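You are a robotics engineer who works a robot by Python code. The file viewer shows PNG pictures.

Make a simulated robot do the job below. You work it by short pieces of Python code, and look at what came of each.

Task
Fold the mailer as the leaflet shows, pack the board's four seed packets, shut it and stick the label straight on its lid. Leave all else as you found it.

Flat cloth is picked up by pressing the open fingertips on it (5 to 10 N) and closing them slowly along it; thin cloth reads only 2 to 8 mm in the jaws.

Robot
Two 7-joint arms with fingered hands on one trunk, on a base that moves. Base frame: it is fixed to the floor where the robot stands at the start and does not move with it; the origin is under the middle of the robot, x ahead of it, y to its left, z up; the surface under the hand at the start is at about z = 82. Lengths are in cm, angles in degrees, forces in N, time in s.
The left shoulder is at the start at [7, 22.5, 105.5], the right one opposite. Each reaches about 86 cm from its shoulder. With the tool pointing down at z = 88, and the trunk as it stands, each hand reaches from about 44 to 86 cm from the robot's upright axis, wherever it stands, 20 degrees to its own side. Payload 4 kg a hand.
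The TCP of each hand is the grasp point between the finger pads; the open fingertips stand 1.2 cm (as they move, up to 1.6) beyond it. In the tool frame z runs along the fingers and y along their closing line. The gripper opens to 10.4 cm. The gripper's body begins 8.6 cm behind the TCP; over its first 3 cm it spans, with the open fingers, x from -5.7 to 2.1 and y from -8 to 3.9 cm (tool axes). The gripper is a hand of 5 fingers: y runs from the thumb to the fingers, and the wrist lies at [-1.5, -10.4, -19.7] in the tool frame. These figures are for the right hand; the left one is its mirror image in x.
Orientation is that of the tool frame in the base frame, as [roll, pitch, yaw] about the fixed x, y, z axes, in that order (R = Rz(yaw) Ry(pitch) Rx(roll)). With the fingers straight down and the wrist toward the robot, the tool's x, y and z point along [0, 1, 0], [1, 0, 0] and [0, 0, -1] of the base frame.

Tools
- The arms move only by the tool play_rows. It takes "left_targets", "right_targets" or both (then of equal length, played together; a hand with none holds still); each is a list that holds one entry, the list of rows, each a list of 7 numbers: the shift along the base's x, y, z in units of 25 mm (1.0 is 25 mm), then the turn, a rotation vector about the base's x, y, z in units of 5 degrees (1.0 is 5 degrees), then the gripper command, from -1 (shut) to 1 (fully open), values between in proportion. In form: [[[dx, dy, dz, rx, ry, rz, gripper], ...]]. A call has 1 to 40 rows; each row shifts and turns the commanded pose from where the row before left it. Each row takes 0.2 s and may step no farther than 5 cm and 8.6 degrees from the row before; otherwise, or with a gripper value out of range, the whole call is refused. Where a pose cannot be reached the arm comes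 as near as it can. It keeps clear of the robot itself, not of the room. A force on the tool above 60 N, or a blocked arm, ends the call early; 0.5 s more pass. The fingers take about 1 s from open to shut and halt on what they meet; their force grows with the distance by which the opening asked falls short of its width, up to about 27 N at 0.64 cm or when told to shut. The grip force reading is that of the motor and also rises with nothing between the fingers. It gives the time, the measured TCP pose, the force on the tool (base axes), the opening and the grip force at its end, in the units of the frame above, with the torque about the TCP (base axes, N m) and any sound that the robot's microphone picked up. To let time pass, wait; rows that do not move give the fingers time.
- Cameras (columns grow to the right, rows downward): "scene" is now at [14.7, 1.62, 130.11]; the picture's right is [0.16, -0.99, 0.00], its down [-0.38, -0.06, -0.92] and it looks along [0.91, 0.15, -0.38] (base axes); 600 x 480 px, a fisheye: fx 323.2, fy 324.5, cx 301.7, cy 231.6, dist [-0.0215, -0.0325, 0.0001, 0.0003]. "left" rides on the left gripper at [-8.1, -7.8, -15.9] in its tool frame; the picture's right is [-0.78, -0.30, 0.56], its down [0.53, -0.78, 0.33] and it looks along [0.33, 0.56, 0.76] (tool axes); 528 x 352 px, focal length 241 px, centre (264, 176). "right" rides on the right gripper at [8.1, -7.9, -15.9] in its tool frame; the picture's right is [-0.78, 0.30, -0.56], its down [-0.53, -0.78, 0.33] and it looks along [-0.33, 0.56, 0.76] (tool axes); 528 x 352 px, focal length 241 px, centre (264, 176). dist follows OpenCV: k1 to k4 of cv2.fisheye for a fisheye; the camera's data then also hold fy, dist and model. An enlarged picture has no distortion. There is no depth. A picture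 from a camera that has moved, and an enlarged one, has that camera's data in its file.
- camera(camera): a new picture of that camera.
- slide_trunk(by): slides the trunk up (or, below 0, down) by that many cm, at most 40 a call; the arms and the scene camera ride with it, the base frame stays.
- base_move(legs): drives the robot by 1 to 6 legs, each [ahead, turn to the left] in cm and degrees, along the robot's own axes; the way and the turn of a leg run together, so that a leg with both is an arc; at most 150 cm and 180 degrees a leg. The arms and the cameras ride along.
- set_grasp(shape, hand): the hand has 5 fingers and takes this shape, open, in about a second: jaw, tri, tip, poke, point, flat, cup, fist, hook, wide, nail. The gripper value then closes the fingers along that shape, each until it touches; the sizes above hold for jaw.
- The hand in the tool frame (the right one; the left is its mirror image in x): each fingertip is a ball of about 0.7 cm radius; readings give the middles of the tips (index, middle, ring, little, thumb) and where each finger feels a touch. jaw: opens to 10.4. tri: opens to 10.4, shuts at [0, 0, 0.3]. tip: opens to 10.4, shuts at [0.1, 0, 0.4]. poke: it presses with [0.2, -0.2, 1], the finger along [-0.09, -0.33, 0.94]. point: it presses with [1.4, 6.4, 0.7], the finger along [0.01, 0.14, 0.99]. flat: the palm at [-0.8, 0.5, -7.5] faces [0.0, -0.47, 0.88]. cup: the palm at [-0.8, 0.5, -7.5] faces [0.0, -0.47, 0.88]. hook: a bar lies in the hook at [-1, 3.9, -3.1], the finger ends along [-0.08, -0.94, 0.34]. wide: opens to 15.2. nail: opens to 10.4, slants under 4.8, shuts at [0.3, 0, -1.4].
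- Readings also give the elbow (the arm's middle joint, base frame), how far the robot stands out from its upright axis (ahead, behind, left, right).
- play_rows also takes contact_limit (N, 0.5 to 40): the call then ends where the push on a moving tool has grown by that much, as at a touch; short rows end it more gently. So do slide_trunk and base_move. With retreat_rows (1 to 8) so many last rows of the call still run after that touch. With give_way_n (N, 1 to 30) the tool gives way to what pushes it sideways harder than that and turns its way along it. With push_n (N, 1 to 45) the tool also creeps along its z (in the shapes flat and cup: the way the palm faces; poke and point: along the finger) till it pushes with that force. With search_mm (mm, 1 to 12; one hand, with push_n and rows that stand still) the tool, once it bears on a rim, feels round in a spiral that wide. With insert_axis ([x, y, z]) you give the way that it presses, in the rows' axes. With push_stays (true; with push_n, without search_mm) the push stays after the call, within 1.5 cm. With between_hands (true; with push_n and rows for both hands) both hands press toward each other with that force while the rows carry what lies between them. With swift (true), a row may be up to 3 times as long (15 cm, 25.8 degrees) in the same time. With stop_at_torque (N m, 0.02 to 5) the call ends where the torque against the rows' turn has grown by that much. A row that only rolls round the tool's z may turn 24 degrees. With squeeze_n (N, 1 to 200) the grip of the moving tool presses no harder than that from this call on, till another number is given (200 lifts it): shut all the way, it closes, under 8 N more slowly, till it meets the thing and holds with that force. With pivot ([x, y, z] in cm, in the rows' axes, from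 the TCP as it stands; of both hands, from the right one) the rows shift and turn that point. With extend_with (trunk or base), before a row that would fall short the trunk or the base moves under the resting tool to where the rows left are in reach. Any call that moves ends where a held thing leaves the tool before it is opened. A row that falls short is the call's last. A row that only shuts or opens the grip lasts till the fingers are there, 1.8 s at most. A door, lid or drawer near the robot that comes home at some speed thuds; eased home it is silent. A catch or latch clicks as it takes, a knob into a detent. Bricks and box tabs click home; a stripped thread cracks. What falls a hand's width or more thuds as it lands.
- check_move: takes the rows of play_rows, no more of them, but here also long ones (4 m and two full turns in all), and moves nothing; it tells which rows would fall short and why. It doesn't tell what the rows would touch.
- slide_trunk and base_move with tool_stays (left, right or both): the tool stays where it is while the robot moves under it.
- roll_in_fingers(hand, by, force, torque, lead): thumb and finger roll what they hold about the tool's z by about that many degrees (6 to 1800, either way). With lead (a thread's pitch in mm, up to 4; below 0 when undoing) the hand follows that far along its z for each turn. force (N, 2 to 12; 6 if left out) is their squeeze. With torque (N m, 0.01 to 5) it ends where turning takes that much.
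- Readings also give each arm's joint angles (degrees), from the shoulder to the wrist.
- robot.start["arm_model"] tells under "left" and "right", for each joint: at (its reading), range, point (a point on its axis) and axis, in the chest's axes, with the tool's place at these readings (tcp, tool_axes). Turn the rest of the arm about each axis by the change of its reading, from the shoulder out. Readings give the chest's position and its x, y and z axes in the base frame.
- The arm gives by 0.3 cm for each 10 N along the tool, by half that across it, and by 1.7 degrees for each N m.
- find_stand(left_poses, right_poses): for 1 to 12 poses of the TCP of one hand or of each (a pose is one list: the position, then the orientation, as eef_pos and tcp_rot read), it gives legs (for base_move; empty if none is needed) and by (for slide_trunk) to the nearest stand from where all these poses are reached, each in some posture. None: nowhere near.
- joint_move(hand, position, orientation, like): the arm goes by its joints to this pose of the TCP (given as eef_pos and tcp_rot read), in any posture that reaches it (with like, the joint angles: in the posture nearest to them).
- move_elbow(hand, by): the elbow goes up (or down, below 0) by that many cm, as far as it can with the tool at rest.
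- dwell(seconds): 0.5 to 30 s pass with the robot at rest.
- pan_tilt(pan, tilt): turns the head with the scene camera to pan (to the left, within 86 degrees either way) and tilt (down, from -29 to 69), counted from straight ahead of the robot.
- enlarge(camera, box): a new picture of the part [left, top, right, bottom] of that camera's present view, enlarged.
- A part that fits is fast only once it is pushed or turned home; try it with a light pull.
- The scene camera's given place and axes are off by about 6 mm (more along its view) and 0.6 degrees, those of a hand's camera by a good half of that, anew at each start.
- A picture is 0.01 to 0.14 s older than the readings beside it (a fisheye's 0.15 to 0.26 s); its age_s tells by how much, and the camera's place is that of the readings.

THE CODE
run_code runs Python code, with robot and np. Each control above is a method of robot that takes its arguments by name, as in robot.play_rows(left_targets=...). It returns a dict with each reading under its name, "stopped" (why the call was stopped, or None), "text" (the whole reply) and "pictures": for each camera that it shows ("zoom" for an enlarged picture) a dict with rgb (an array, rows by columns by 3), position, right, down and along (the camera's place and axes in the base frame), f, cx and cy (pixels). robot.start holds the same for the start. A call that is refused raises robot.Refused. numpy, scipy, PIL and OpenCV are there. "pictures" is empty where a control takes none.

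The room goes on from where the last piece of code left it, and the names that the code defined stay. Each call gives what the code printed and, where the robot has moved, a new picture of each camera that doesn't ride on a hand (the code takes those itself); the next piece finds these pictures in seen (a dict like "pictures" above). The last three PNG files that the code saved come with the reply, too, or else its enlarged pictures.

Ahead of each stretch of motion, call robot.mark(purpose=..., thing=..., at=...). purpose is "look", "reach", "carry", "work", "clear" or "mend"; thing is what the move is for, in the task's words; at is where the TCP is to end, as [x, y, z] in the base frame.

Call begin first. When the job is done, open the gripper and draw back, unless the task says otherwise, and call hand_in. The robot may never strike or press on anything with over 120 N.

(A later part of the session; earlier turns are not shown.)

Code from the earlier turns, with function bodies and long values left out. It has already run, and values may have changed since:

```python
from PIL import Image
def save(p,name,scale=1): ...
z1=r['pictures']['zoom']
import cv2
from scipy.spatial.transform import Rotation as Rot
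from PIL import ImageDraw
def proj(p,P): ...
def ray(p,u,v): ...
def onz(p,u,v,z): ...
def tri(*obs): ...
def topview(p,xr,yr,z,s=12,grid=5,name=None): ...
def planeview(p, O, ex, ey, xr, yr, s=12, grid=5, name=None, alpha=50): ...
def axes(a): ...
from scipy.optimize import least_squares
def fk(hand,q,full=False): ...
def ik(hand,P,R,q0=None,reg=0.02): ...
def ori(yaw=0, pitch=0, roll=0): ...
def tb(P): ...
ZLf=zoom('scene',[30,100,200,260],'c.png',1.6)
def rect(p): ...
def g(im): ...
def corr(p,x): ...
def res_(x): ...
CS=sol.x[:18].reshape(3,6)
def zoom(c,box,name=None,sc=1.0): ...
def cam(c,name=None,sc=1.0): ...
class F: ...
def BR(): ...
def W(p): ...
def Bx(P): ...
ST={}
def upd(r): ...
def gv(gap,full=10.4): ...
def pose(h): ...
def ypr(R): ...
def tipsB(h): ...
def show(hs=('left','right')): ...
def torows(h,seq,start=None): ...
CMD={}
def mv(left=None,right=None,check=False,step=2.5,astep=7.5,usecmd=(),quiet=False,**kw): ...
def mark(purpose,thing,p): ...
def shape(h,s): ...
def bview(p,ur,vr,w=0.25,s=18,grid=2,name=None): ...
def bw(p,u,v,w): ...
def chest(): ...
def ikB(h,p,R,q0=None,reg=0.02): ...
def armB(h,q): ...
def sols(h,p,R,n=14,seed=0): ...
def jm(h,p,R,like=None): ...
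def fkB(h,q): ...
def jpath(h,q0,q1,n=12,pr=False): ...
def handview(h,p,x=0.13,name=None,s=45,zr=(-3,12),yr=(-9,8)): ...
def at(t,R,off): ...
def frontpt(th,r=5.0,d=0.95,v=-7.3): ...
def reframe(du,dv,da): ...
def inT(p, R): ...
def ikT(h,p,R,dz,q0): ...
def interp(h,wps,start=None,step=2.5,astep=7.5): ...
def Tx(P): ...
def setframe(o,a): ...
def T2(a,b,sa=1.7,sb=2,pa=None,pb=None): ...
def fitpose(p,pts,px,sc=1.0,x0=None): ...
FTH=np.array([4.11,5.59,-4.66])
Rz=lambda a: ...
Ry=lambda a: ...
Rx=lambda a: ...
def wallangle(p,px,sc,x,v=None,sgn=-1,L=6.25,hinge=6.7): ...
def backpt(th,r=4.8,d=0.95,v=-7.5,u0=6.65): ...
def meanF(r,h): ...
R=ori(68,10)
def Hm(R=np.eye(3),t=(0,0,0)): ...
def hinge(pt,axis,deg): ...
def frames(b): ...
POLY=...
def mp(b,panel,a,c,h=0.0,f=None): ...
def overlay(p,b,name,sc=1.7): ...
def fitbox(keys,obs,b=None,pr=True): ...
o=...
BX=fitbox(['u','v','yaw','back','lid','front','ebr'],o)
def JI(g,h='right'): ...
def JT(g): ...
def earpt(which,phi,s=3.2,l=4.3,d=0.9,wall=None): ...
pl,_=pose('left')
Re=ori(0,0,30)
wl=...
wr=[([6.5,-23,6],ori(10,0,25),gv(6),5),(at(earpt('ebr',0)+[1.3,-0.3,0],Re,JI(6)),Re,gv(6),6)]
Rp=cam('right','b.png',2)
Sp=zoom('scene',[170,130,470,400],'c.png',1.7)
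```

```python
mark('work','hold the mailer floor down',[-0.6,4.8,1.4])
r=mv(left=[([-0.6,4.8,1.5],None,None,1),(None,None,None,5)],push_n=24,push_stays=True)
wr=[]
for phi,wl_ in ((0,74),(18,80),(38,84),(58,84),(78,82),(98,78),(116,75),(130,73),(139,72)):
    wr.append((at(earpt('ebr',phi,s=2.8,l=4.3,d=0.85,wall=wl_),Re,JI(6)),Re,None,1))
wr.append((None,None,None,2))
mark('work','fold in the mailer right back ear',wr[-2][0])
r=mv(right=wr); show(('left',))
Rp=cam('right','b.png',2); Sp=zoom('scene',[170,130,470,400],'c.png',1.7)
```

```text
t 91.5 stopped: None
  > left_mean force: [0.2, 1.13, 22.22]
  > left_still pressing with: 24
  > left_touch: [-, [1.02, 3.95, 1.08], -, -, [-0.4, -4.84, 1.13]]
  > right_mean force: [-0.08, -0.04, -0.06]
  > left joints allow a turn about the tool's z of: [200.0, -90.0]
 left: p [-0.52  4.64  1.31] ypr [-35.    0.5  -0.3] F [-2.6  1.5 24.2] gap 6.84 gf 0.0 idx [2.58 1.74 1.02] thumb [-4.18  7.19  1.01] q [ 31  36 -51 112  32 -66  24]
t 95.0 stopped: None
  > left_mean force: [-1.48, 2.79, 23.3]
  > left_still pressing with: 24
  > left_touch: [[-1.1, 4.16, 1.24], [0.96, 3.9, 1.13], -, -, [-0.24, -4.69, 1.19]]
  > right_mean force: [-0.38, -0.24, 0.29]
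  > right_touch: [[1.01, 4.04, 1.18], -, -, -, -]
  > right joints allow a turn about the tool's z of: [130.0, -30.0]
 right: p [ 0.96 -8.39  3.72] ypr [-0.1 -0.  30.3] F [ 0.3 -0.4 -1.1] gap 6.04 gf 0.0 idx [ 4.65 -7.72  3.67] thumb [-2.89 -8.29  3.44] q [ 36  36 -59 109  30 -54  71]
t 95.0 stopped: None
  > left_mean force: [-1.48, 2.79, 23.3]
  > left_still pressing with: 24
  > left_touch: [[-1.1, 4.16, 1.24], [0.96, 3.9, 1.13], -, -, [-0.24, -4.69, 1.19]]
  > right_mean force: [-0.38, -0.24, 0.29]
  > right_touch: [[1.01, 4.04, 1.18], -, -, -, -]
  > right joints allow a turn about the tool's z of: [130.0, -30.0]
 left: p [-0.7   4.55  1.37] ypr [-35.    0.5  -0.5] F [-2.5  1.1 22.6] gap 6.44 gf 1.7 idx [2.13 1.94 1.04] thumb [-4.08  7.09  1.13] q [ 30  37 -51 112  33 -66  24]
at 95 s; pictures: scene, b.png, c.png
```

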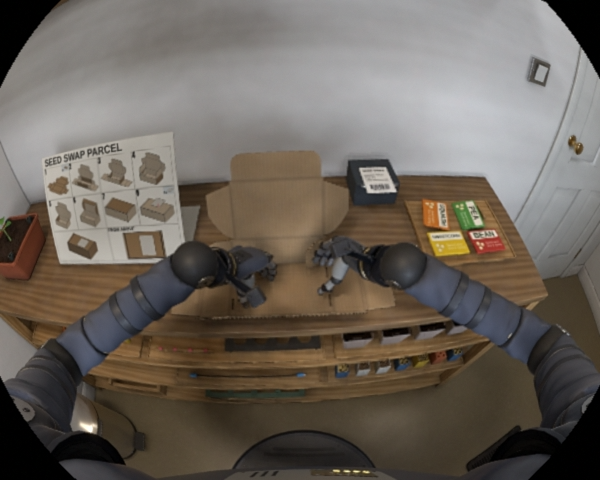

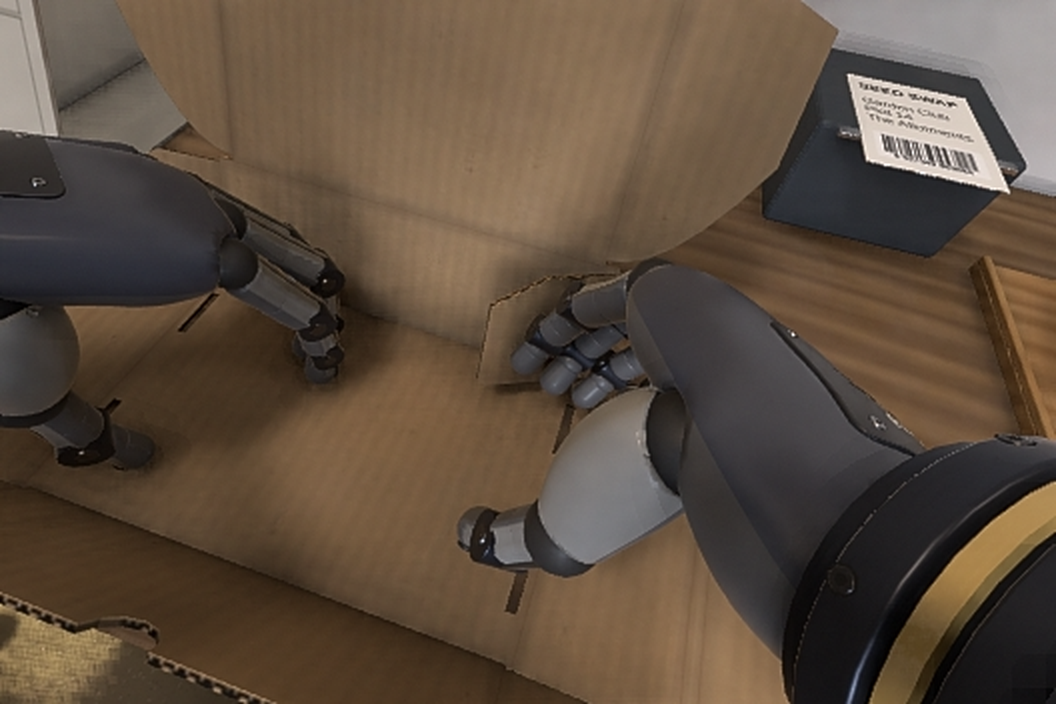

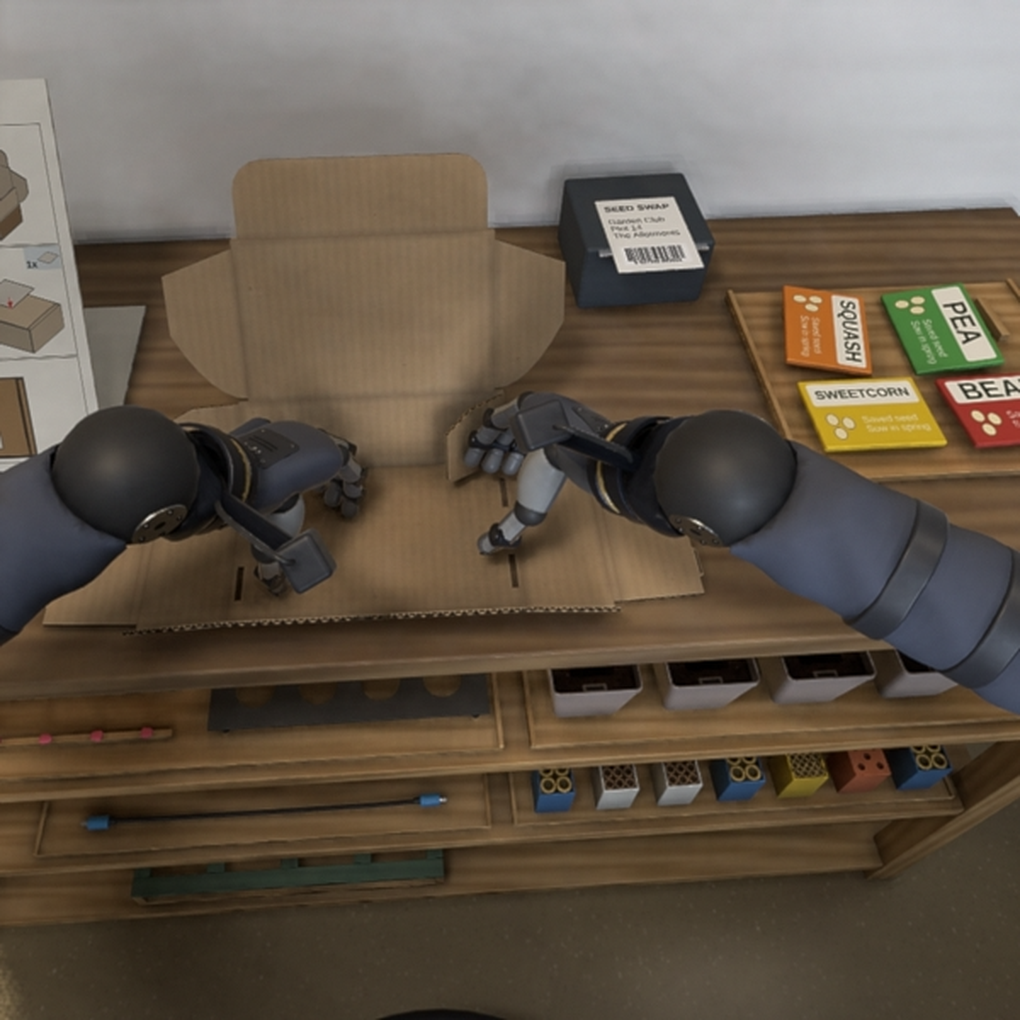

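```python
o=[(Sp,1.7,'lid',(25.65,9.6),(230,239)),(Sp,1.7,'lid',(25.65,-9.6),(493,229)),(Sp,1.7,'dl',(23.35,15),(162,277)),(Sp,1.7,'dr',(23.35,-15),(565,262)),
 (Rp,2,'ebr',(11.3,-16.6),(492,306)),(Rp,2,'ebr',(7.15,-16.5),(480,380)),(Rp,2,'ebr',(12.6,-14.2),(548,277)),(Sp,1.7,'ebr',(11.3,-16.6),(448,434)),(Sp,1.7,'ebr',(7.15,-16.5),(449,480))]
b=dict(BX); b['ebr']=130
BX=fitbox(['back','ebr'],o,b)
overlay(Rp,BX,'b.png',2)
```

```text
{'back': 64.85, 'ebr': 142.83} res cm [0.31 0.36 0.1  0.13 0.15 0.17 0.18 0.16 0.08]
at 95 s; pictures: b.png
```

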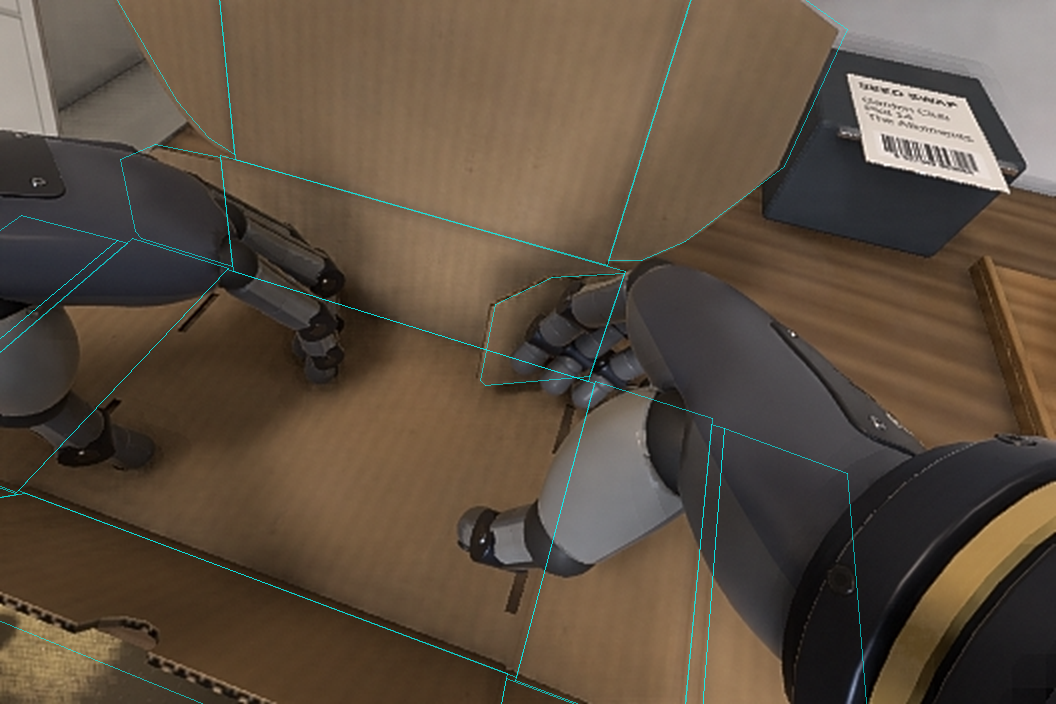

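```python
g=4
wr=[(at([3.2,-10.5,3.7],Re,JI(6)),Re,None,1),(at([2.8,-14,3.4],Re,JI(5.5)),Re,gv(5.5),1),(at([0.5,-18,3.2],Re,JI(g)),Re,gv(g),2),(at([-9,-19.5,3.0],Re,JT(g)),Re,None,2),(at([-11.3,-18,2.9],Re,JT(g)),Re,None,1),(at([-11,-15,2.8],Re,JT(g)),Re,None,2)]
mark('reach','mailer right front ear',wr[-1][0])
r=mv(right=wr)
Rp=cam('right','a.png',2)
wr=[]
for phi,wl_ in ((0,66),(18,74),(38,78),(58,78),(78,75),(98,68),(116,63),(130,60),(141,58)):
    wr.append((at(earpt('efr',phi,s=2.8,l=4.3,d=0.9,wall=wl_),Re,JT(g)),Re,None,1))
wr.append((None,None,None,2))
mark('work','fold in the mailer right front ear',wr[-2][0])
r=mv(right=wr); show(('left',))
Rp=cam('right','b.png',2); Sp=zoom('scene',[170,130,470,400],'c.png',1.7)
```

```text
t 97.2 stopped: None
  > left_still pressing with: 24
  > left_touch: [[-1.0, 4.36, 1.19], [0.91, 3.78, 1.18], -, -, [-0.33, -4.76, 1.07]]
  > right joints allow a turn about the tool's z of: [110.0, -30.0]
 right: p [ -8.42 -15.19   3.05] ypr [ 0.1  0.1 29.7] F [-0.2 -0.3  1.1] gap 4.11 gf 0.1 idx [ -5.78 -14.48   3.03] thumb [-11.25 -15.07   2.71] q [ 22  54 -55 126  25 -49  75]
t 99.7 stopped: None
  > left_mean force: [0.22, -0.01, 24.64]
  > left_still pressing with: 24
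  > left_touch: [[-1.01, 4.42, 1.2], [0.96, 3.77, 1.02], -, -, [-0.29, -4.85, 1.09]]
  > right_mean force: [-0.22, -0.78, 0.61]
  > right_touch: [-, [-1.16, 4.64, -0.19], -, -, [0.47, -3.13, 1.14]]
  > right joints allow a turn about the tool's z of: [120.0, -40.0]
 right: p [-2.51 -7.97  4.59] ypr [-0.1 -0.3 29.9] F [0.5 0.2 2. ] gap 3.96 gf 0.1 idx [ 0.13 -7.25  4.56] thumb [-5.35 -7.64  4.38] q [ 33  37 -58 116  26 -58  74]
t 99.7 stopped: None
  > left_mean force: [0.22, -0.01, 24.64]
  > left_still pressing with: 24
  > left_touch: [[-1.01, 4.42, 1.2], [0.96, 3.77, 1.02], -, -, [-0.29, -4.85, 1.09]]
  > right_mean force: [-0.22, -0.78, 0.61]
  > right_touch: [-, [-1.16, 4.64, -0.19], -, -, [0.47, -3.13, 1.14]]
  > right joints allow a turn about the tool's z of: [120.0, -40.0]
 left: p [-0.66  4.53  1.38] ypr [-35.    0.4  -0.4] F [ 0.6 -0.5 25.7] gap 6.7 gf 0.2 idx [2.34 1.71 1.08] thumb [-4.19  7.02  1.16] q [ 30  36 -51 111  32 -66  24]
at 100 s; pictures: scene, a.png, b.png, c.png
```

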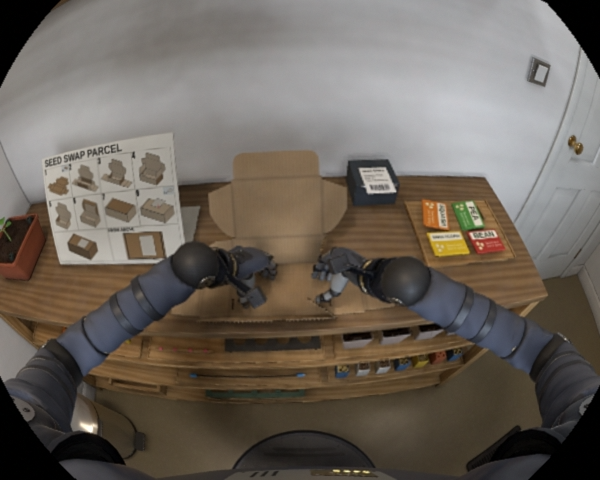

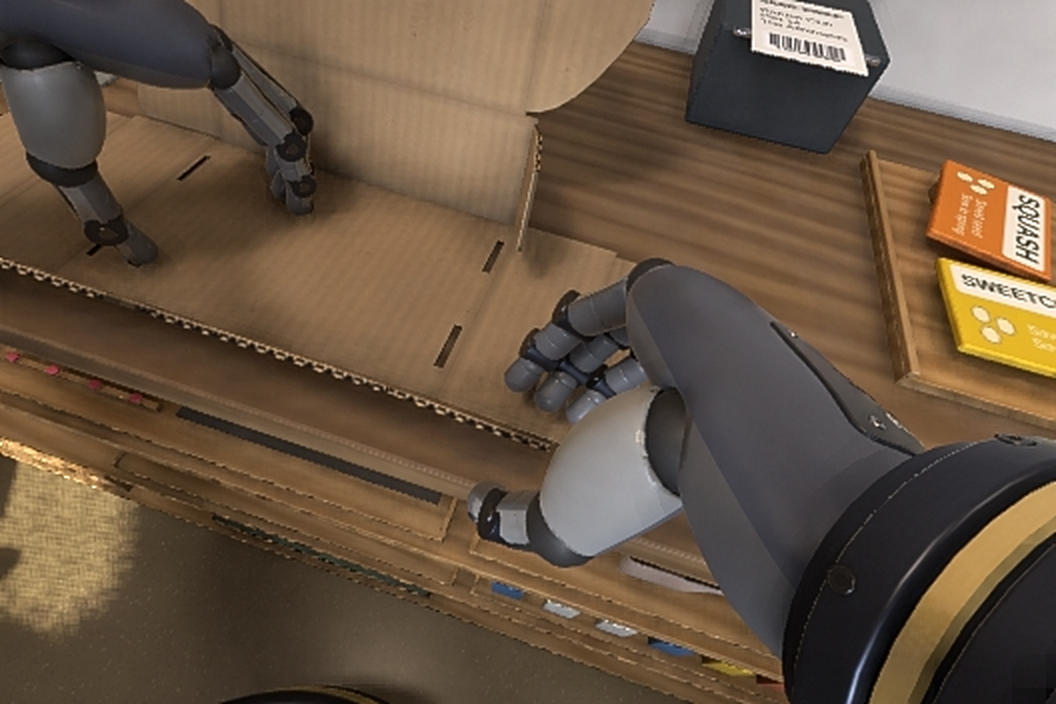

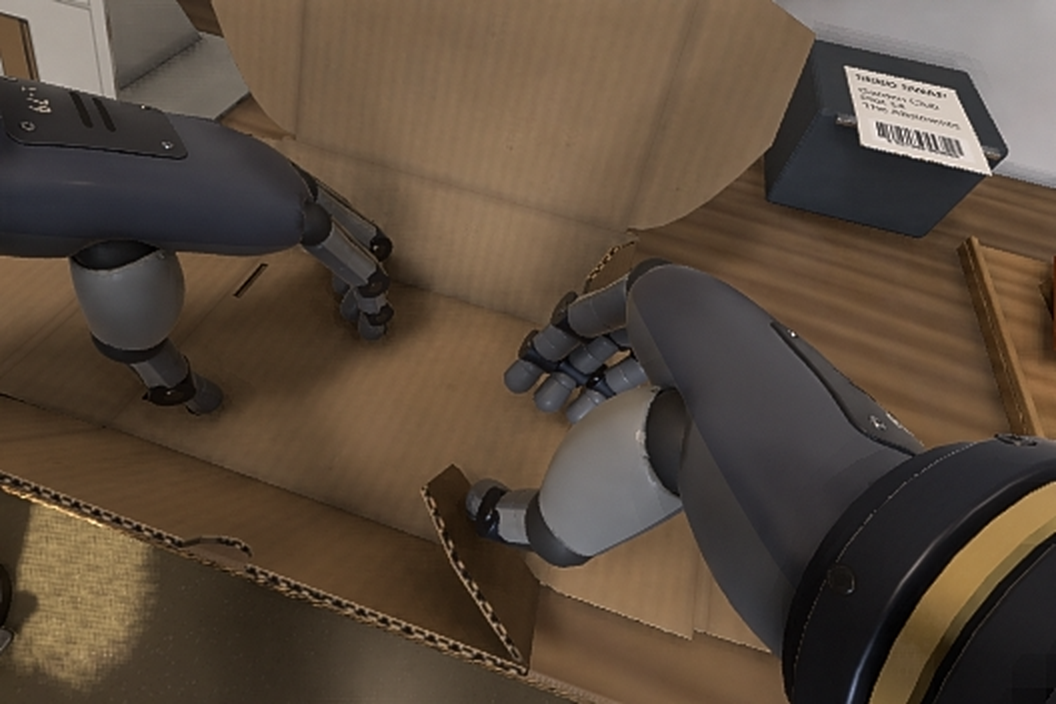

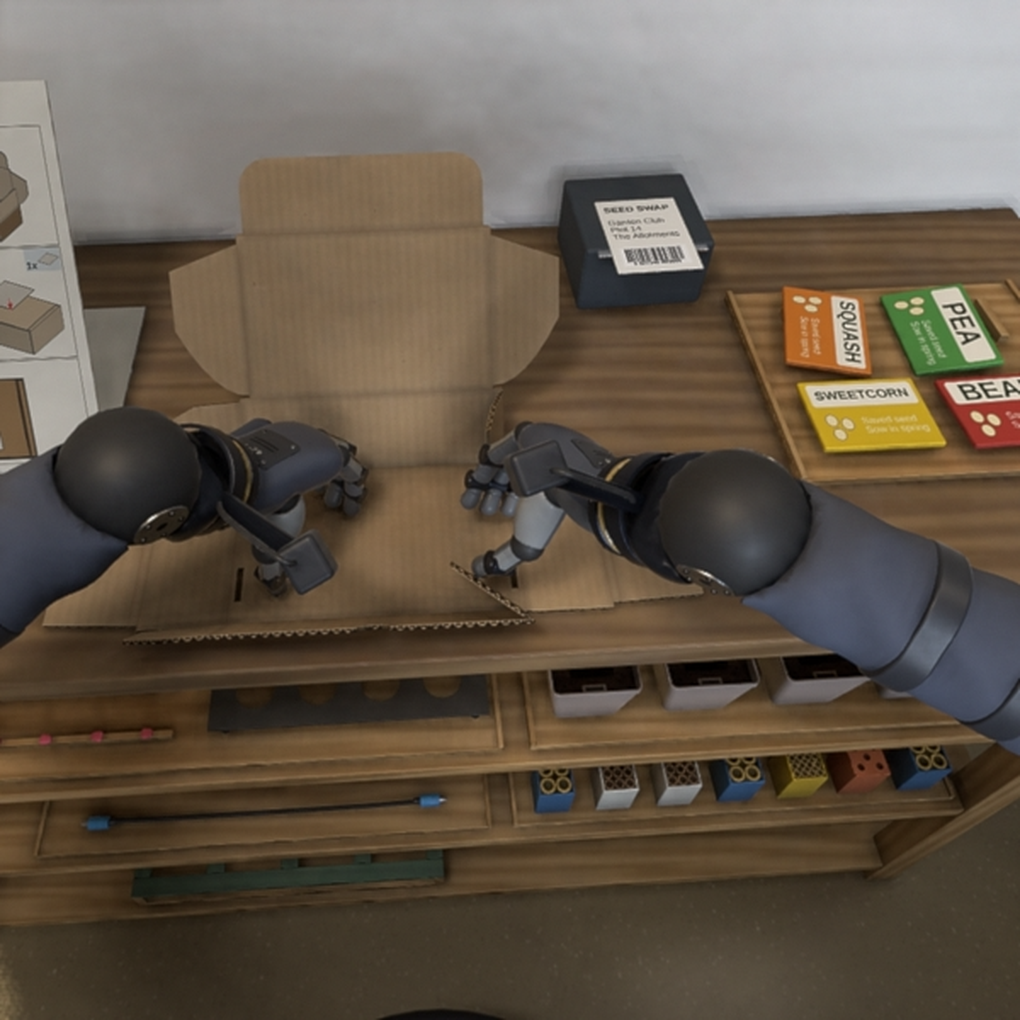

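```python
z1c=corr(z1,CS[0]); ZLfc=corr(ZLf,CS[0])
LF={}
for n,a,b in (('TR',(546,114),(823,318)),('BR',(437,546),(897,770)),('base far R',(600,396),(944,597))):
    X,e=tri((z1c,*a),(ZLfc,b[0]/1.6,b[1]/1.6)); LF[n]=X; print(n,np.round(Bx(X),1),np.round(e,2))
print('BL',np.round(Bx(onz(ZLfc,297/1.6,797/1.6,82)),1))
# the label's place in the FROM ABOVE drawing
src=np.float32([(639,673),(803,666),(818,759),(661,765)]); dst=np.float32([(0,0),(21.9,0),(21.9,13.7),(0,13.7)])
Hh=cv2.getPerspectiveTransform(src,dst); print(cv2.perspectiveTransform(np.float32([[(710,683),(765,681),(778,749),(725,751)]]),Hh))
```

```text
TR [22.7 21.9 26.2] [0. 0.]
BR [ 8.4 22.3 -0.6] [0.03 0.03]
base far R [22.3 20.1  4.4] [0.33 0.33]
BL [ 7.7 64.   0. ]
[[[ 9.166543   1.8426869]
  [16.537653   1.8871437]
  [16.63807   11.941671 ]
  [ 9.297269  11.933359 ]]]
at 100 s; pictures: none, as the robot has not moved
```

```python
pl,_=pose('left'); CMD['left']=(pl+[0,0.25,-1.3],ori(-35,0))
wl=[(None,None,None,3),(pl+[0,0,3],None,None,2),([-1.5,7,9.5],ori(-30,0,-5),None,2),([-2,16,11],ori(-10,0,-20),gv(6),4),(None,None,None,5)]
wr=[(at([-3.9,-10.5,4.6],Re,JT(4)),Re,None,1),(at([-3.5,-14,6],Re,JT(4)),Re,None,2),([-3.5,-13,11],ori(0,4,20),None,2),([-8,-6,11],ori(0,14,8),None,3),([-11.0,-0.5,8.5],ori(0,26,0),None,3),([-8.7,-0.5,3.6],ori(0,28,0),gv(3),3),(None,None,None,1)]
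mv(left=wl,right=wr,check=True)
mark('reach','mailer front wall',[-8.7,-0.5,3.6])
r=mv(left=wl,right=wr,usecmd=('left',))
Rp=cam('right','b.png',2); Lp=cam('left','a.png',2); Sp=zoom('scene',[170,130,470,400],'c.png',1.7)
```

```text
16 rows: every row is in reach
left fingertips at the last pose, as now bent (base frame): [[64.0, 40.6, 91.5], [64.6, 42.2, 91.0], [65.8, 43.5, 90.7], [66.7, 45.0, 91.5], [57.0, 45.3, 91.4]]
right fingertips at the last pose, as now bent (base frame): [[51.7, 29.5, 86.5], [51.1, 27.9, 86.5], [50.5, 26.4, 86.9], [49.7, 25.1, 88.0], [46.9, 30.6, 84.0]]
t 104.0 stopped: None
  > left_mean force: [-0.02, -0.12, -0.03]
  > right_mean force: [0.02, 0.04, -0.1]
  > left joints allow a turn about the tool's z of: [210.0, -120.0]
  > right joints allow a turn about the tool's z of: [50.0, -120.0]
 left: p [-2.01 16.14 11.17] ypr [-10.1   0.1 -20.4] F [ 0.4 -0.4 -0.3] gap 5.99 gf 0.1 idx [ 1.5  14.73 11.03] thumb [-5.62 16.67 10.85] q [ 18  58 -25 124  54 -62  44]
 right: p [-8.58 -0.28  3.72] ypr [-0.2 27.6  0. ] F [-0.4 -0.4  0.3] gap 3.02 gf 0.1 idx [-6.48  0.33  4.42] thumb [-10.53  -0.28   2.38] q [ 37  14 -92 116 -29 -98  85]
at 104 s; pictures: scene, b.png, a.png, c.png
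```

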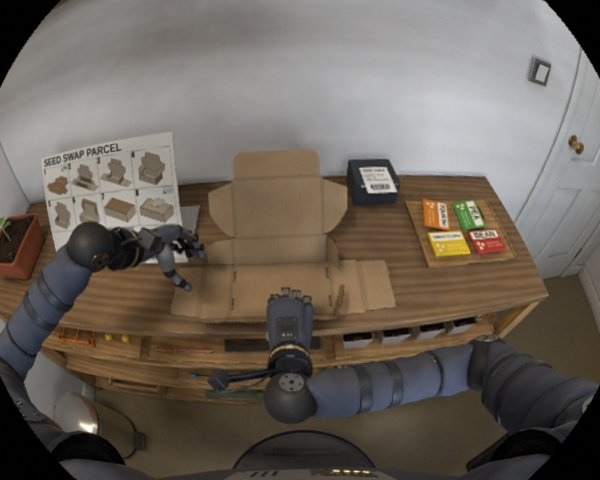

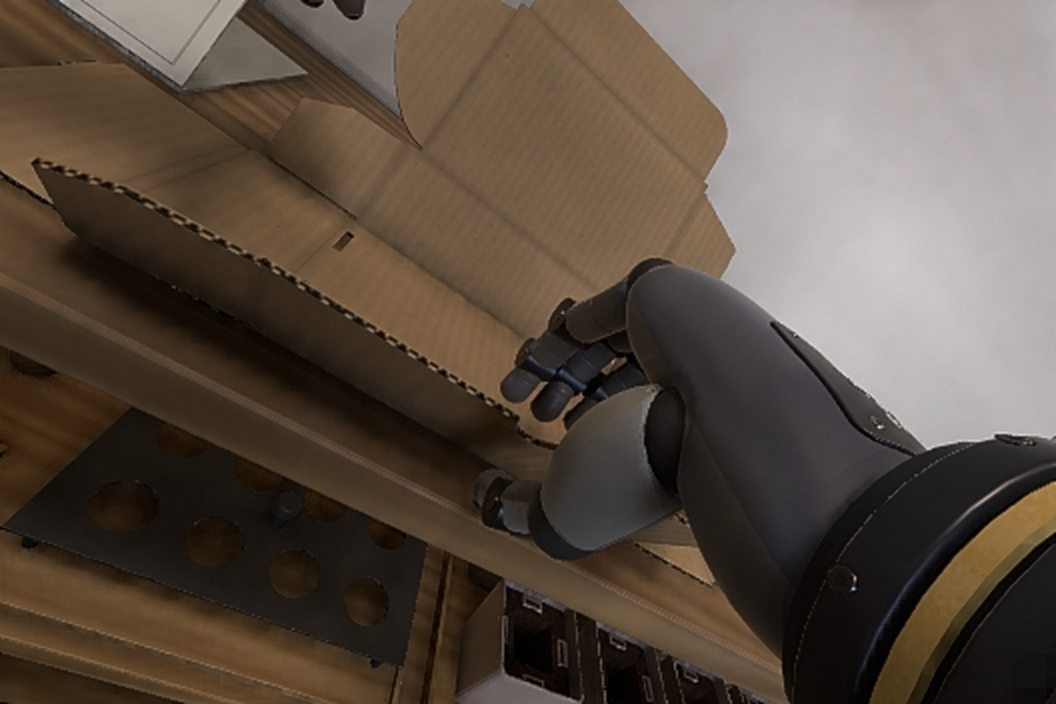

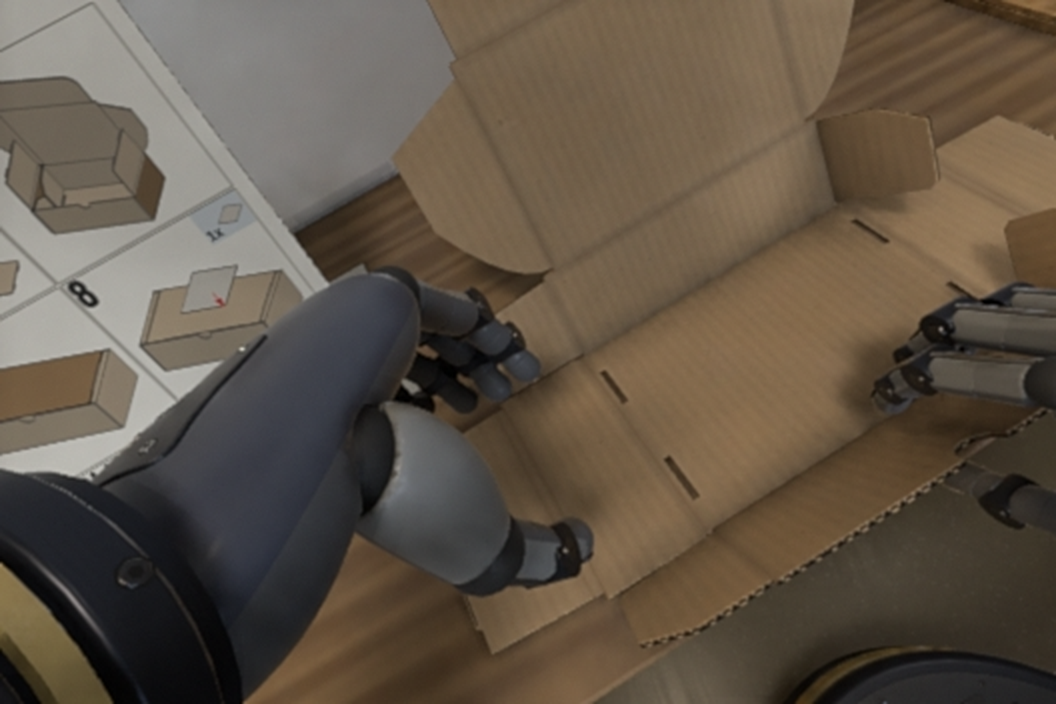

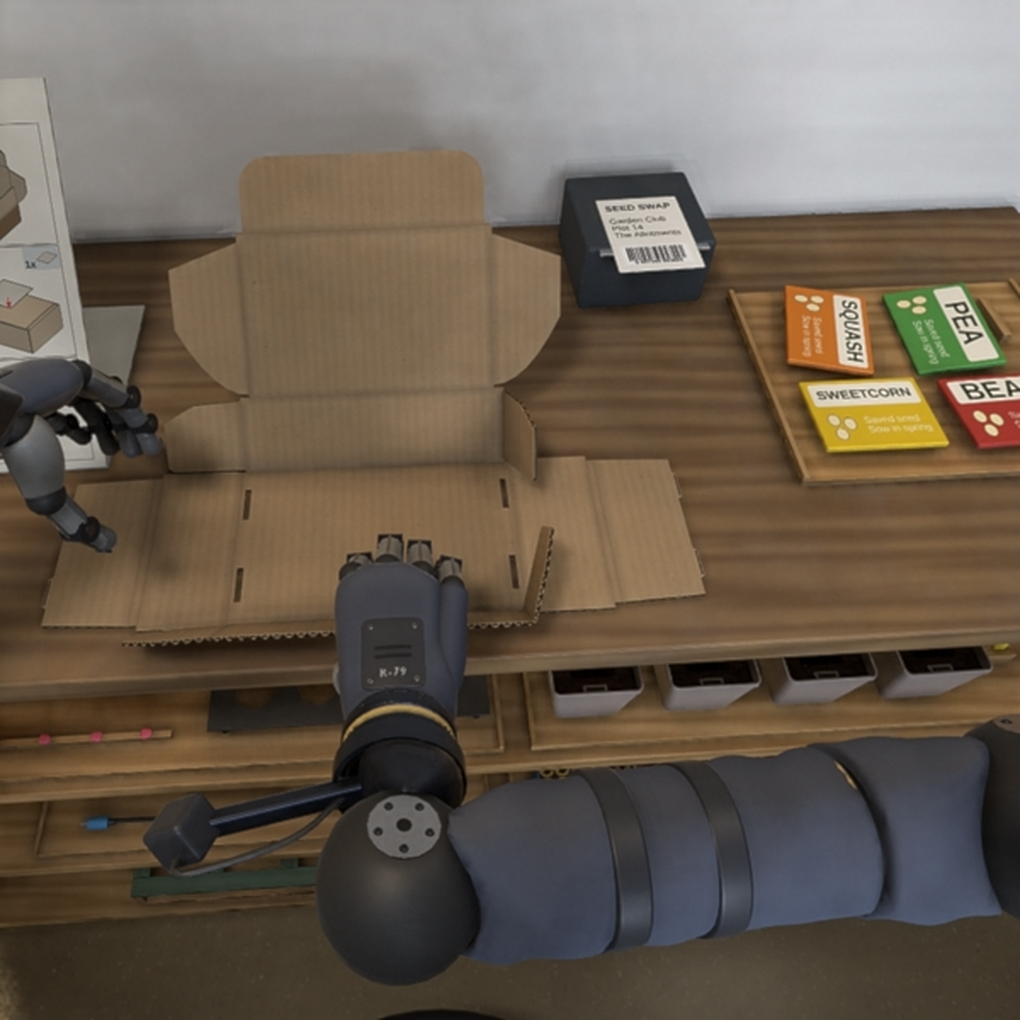

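```python
o=[(Sp,1.7,'floor',(3.52,10.2,.14),(248,504)),(Sp,1.7,'floor',(-3.52,10.2,.14),(239,584)),(Sp,1.7,'floor',(3.52,-10.2,.14),(505,492)),(Sp,1.7,'floor',(-3.52,-10.2,.14),(514,571)),
 (Sp,1.7,'il',(-6.05,23.85,.14),(42,625)),(Sp,1.7,'ir',(6.05,-23.85,.14),(667,459)),(Sp,1.7,'ir',(-6.05,-23.85,.14),(705,593)),
 (Lp,2,'floor',(3.52,10.2,.14),(614,386)),(Lp,2,'floor',(-3.52,10.2,.14),(682,478)),(Lp,2,'floor',(3.52,-10.2,.14),(870,231)),
 (Sp,1.7,'lid',(25.65,9.6),(236,235)),(Sp,1.7,'lid',(25.65,-9.6),(492,226)),(Sp,1.7,'dl',(23.35,15),(168,269)),(Sp,1.7,'dr',(23.35,-15),(561,255)),(Lp,2,'dl',(23.35,15),(393,160)),(Lp,2,'lid',(25.65,9.6),(450,66)),(Lp,2,'back',(13,10.1),(546,276)),
 (Rp,2,'dl',(18.8,15),(398,90)),(Rp,2,'dr',(23.35,-15),(736,250)),
 (Sp,1.7,'efl',(-11.3,16.6),(122,645)),(Lp,2,'efl',(-11.3,16.6),(641,646)),(Rp,2,'efl',(-11.3,16.6),(34,161)),
 (Lp,2,'ebr',(11.3,-16.6),(930,120)),(Lp,2,'ebr',(7.15,-16.5),(937,184)),(Sp,1.7,'ebr',(7.15,-16.5),(534,479)),(Sp,1.7,'efr',(-11.3,-16.6),(552,529)),(Lp,2,'efr',(-11.3,-16.6),(1006,226))]
b=dict(BX); b['ebr']=80; b['efr']=80
BX=fitbox(['u','v','yaw','back','lid','front','ebr','efr'],o,b)
overlay(Lp,BX,'b.png',2)
```

```text
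{'u': 0.04, 'v': 0.04, 'yaw': 0.18, 'back': 56.34, 'lid': -0.47, 'front': 56.47, 'ebr': 72.73, 'efr': 100.84} res cm [0.12 0.07 0.03 0.11 0.11 0.13 0.12 0.21 0.15 0.06 0.12 0.16 0.06 0.09
 0.27 0.22 0.13 5.29 0.14 0.35 0.08 0.62 0.25 0.19 0.23 2.87 2.82]
at 104 s; pictures: b.png
```

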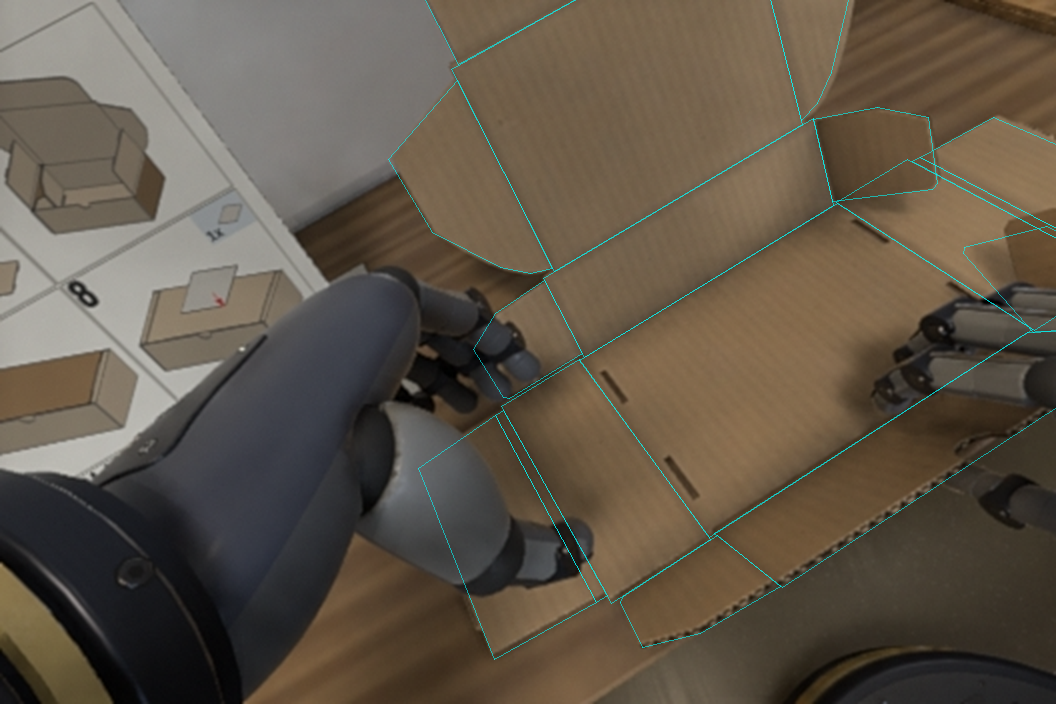

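```python
BX.update(efr=78,u=0,v=0,yaw=0,lid=0)
mark('reach','mailer front wall',[-8.8,-0.4,3.4])
r=mv(right=[([-8.8,-0.4,3.4],ori(0,32),gv(1),2),(None,None,-1,1),(None,None,None,1)],squeeze_n=200)
wr=[([-8.4,-2.5,3.65],ori(1,22),None,2),([-7.5,-5.3,3.95],ori(2,6),None,3),([-6.7,-5.4,4.05],ori(2,-8),None,2),(None,None,None,1)]
mv(right=wr,check=True)
mark('carry','mailer, away from the leaflet',wr[-2][0])
r=mv(right=wr); print(ST['right']['tq']@BR()*100)
Rp=cam('right','b.png',2); Lp=cam('left','a.png',2); Sp=zoom('scene',[170,130,470,400],'c.png',1.7)
```

```text
t 106.0 stopped: None
  > left_mean force: [-0.02, -0.54, -0.14]
  > right_mean force: [-0.12, 0.09, 0.74]
  > right_touch: [[0.82, 0.09, 0.36], [-1.02, 0.02, 0.28], [-2.68, -0.16, -0.04], [-4.18, -0.26, -1.14], [0.14, -0.13, 0.21]]
  > right joints allow a turn about the tool's z of: [60.0, -130.0]
 right: p [-8.91 -0.38  3.21] ypr [ 0.3 32.5  0. ] F [0.3 0.9 1.6] gap 0.0 gf 26.9 idx [-8.28  0.36  3.16] thumb [-9.38 -0.27  2.61] q [ 37  15 -96 114 -35 -98  88]
8 rows: every row is in reach
right fingertips at the last pose, as now bent (base frame): [[49.9, 24.8, 85.6], [49.4, 23.1, 85.8], [48.8, 21.5, 86.0], [48.5, 20.0, 87.3], [48.6, 24.5, 86.0]]
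t 107.8 stopped: None
  > right_touch: [[0.73, 0.09, 0.38], [-1.09, -0.07, 0.38], [-2.72, -0.23, -0.06], -, [0.15, -0.22, 0.14]]
  > right joints allow a turn about the tool's z of: [90.0, -230.0]
 right: p [-6.68 -5.48  4.08] ypr [ 2.  -8.2  0. ] F [-0.5  1.3  1. ] gap 0.0 gf 27.1 idx [-6.27 -4.89  3.59] thumb [-7.43 -5.4   3.94] q [ 45  20 -70 114  23 -97  70]
[ 7.6149876  -3.74325579  1.        ]
at 108 s; pictures: scene, b.png, a.png, c.png
```

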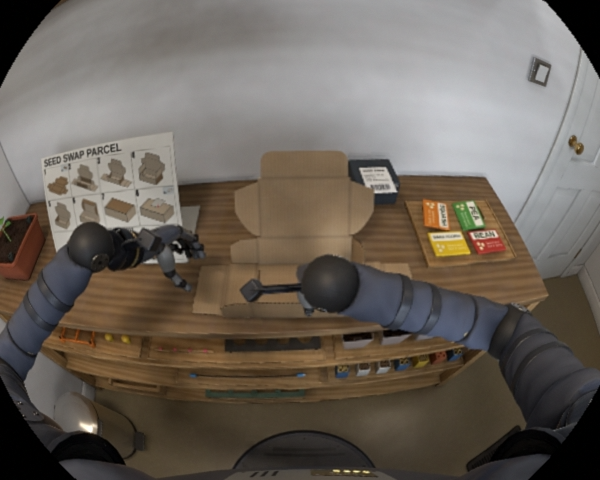

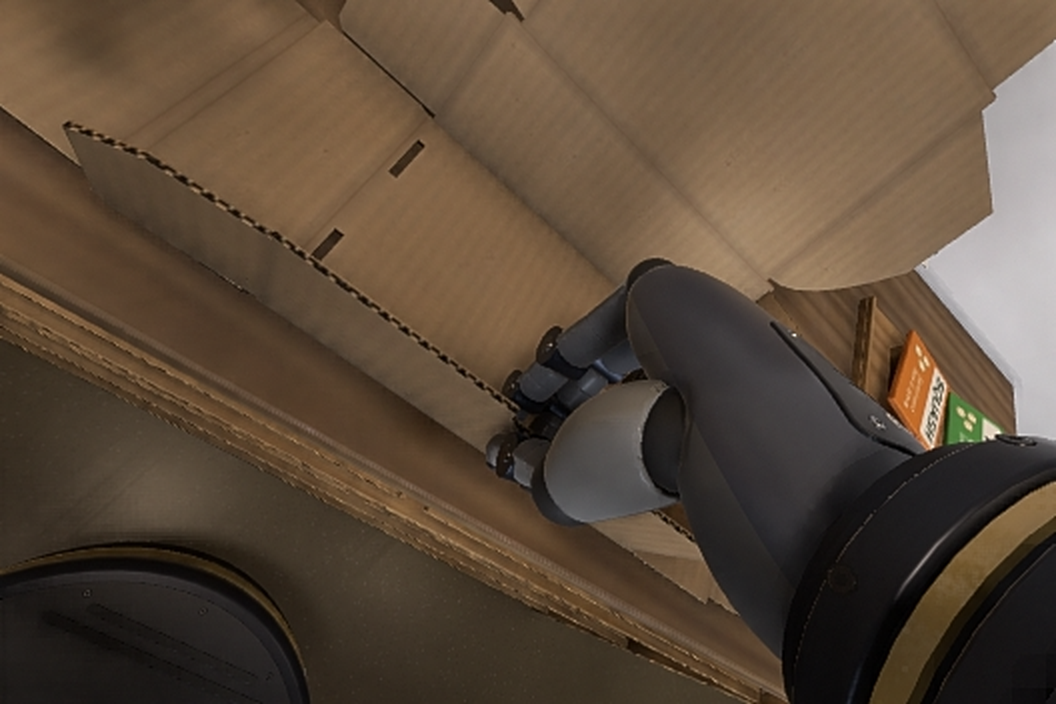

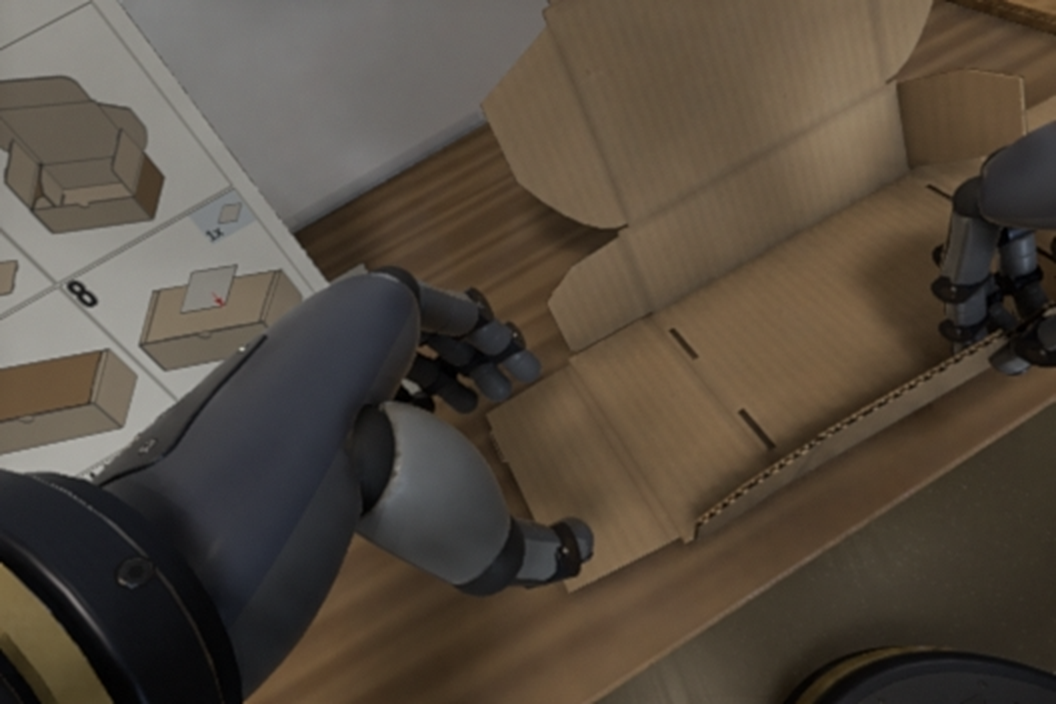

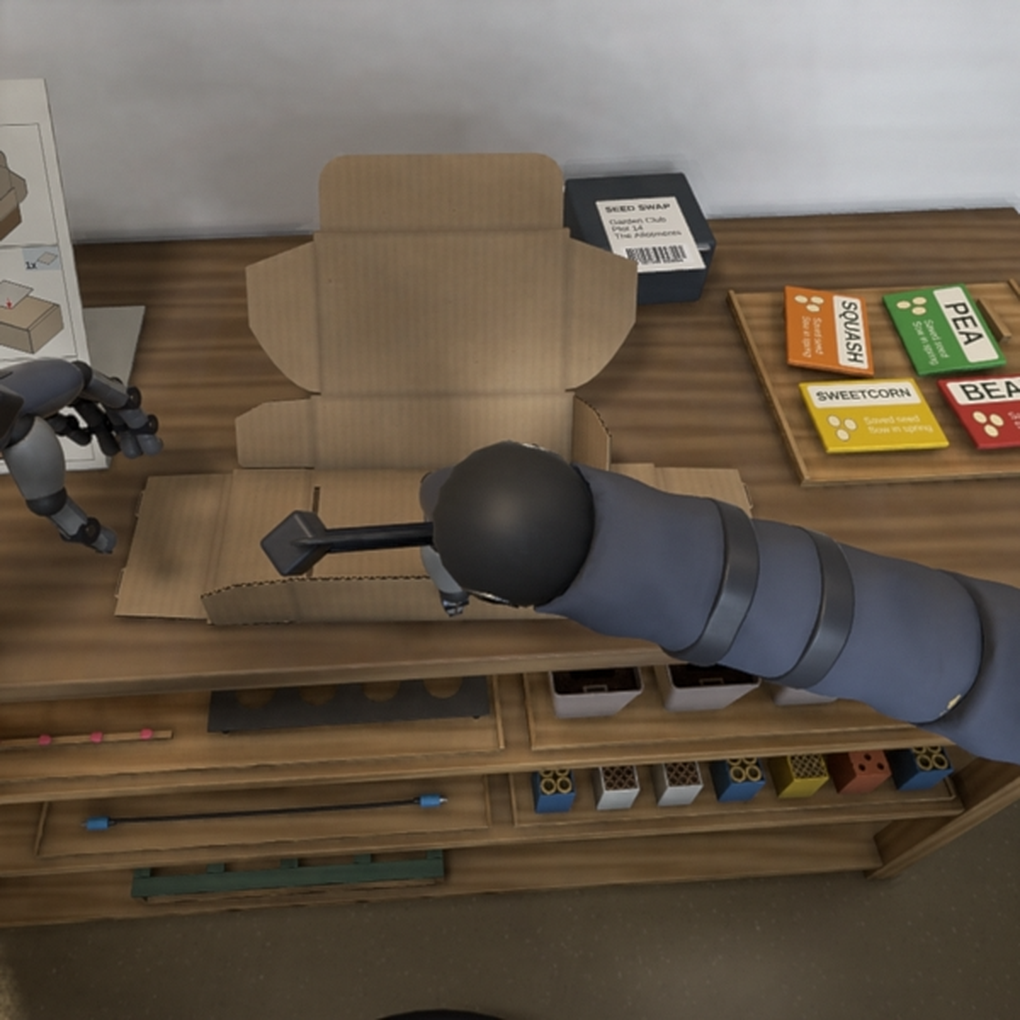

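```python
mark('work','hold the mailer down by its front wall',pose('right')[0])
r=mv(right=[(None,None,None,5)],push_n=15,push_stays=True); print(ST['right']['tq']@BR()*100)
Rp=cam('right','b.png',2); Lp=cam('left','a.png',2); Sp=zoom('scene',[170,130,470,400],'c.png',1.7)
```

```text
t 109.2 stopped: None
  > left_mean force: [0.28, -0.06, 0.14]
  > right_mean force: [0.15, -0.58, 12.58]
  > right_still pressing with: 15
  > right_touch: [[0.57, 0.13, 0.46], [-1.11, 0.04, 0.32], [-2.66, -0.19, 0.01], -, [0.09, -0.32, 0.14]]
  > right joints allow a turn about the tool's z of: [100.0, -230.0]
 right: p [-6.78 -5.28  3.85] ypr [ 2.1 -7.5  0.1] F [ 0.8 -0.4 14.2] gap 0.0 gf 27.2 idx [-6.41 -4.69  3.4 ] thumb [-7.56 -5.3   3.77] q [ 44  20 -71 114  22 -97  70]
[ 4.77542675 -4.71118874  0.        ]
at 109 s; pictures: scene, b.png, a.png, c.png
```

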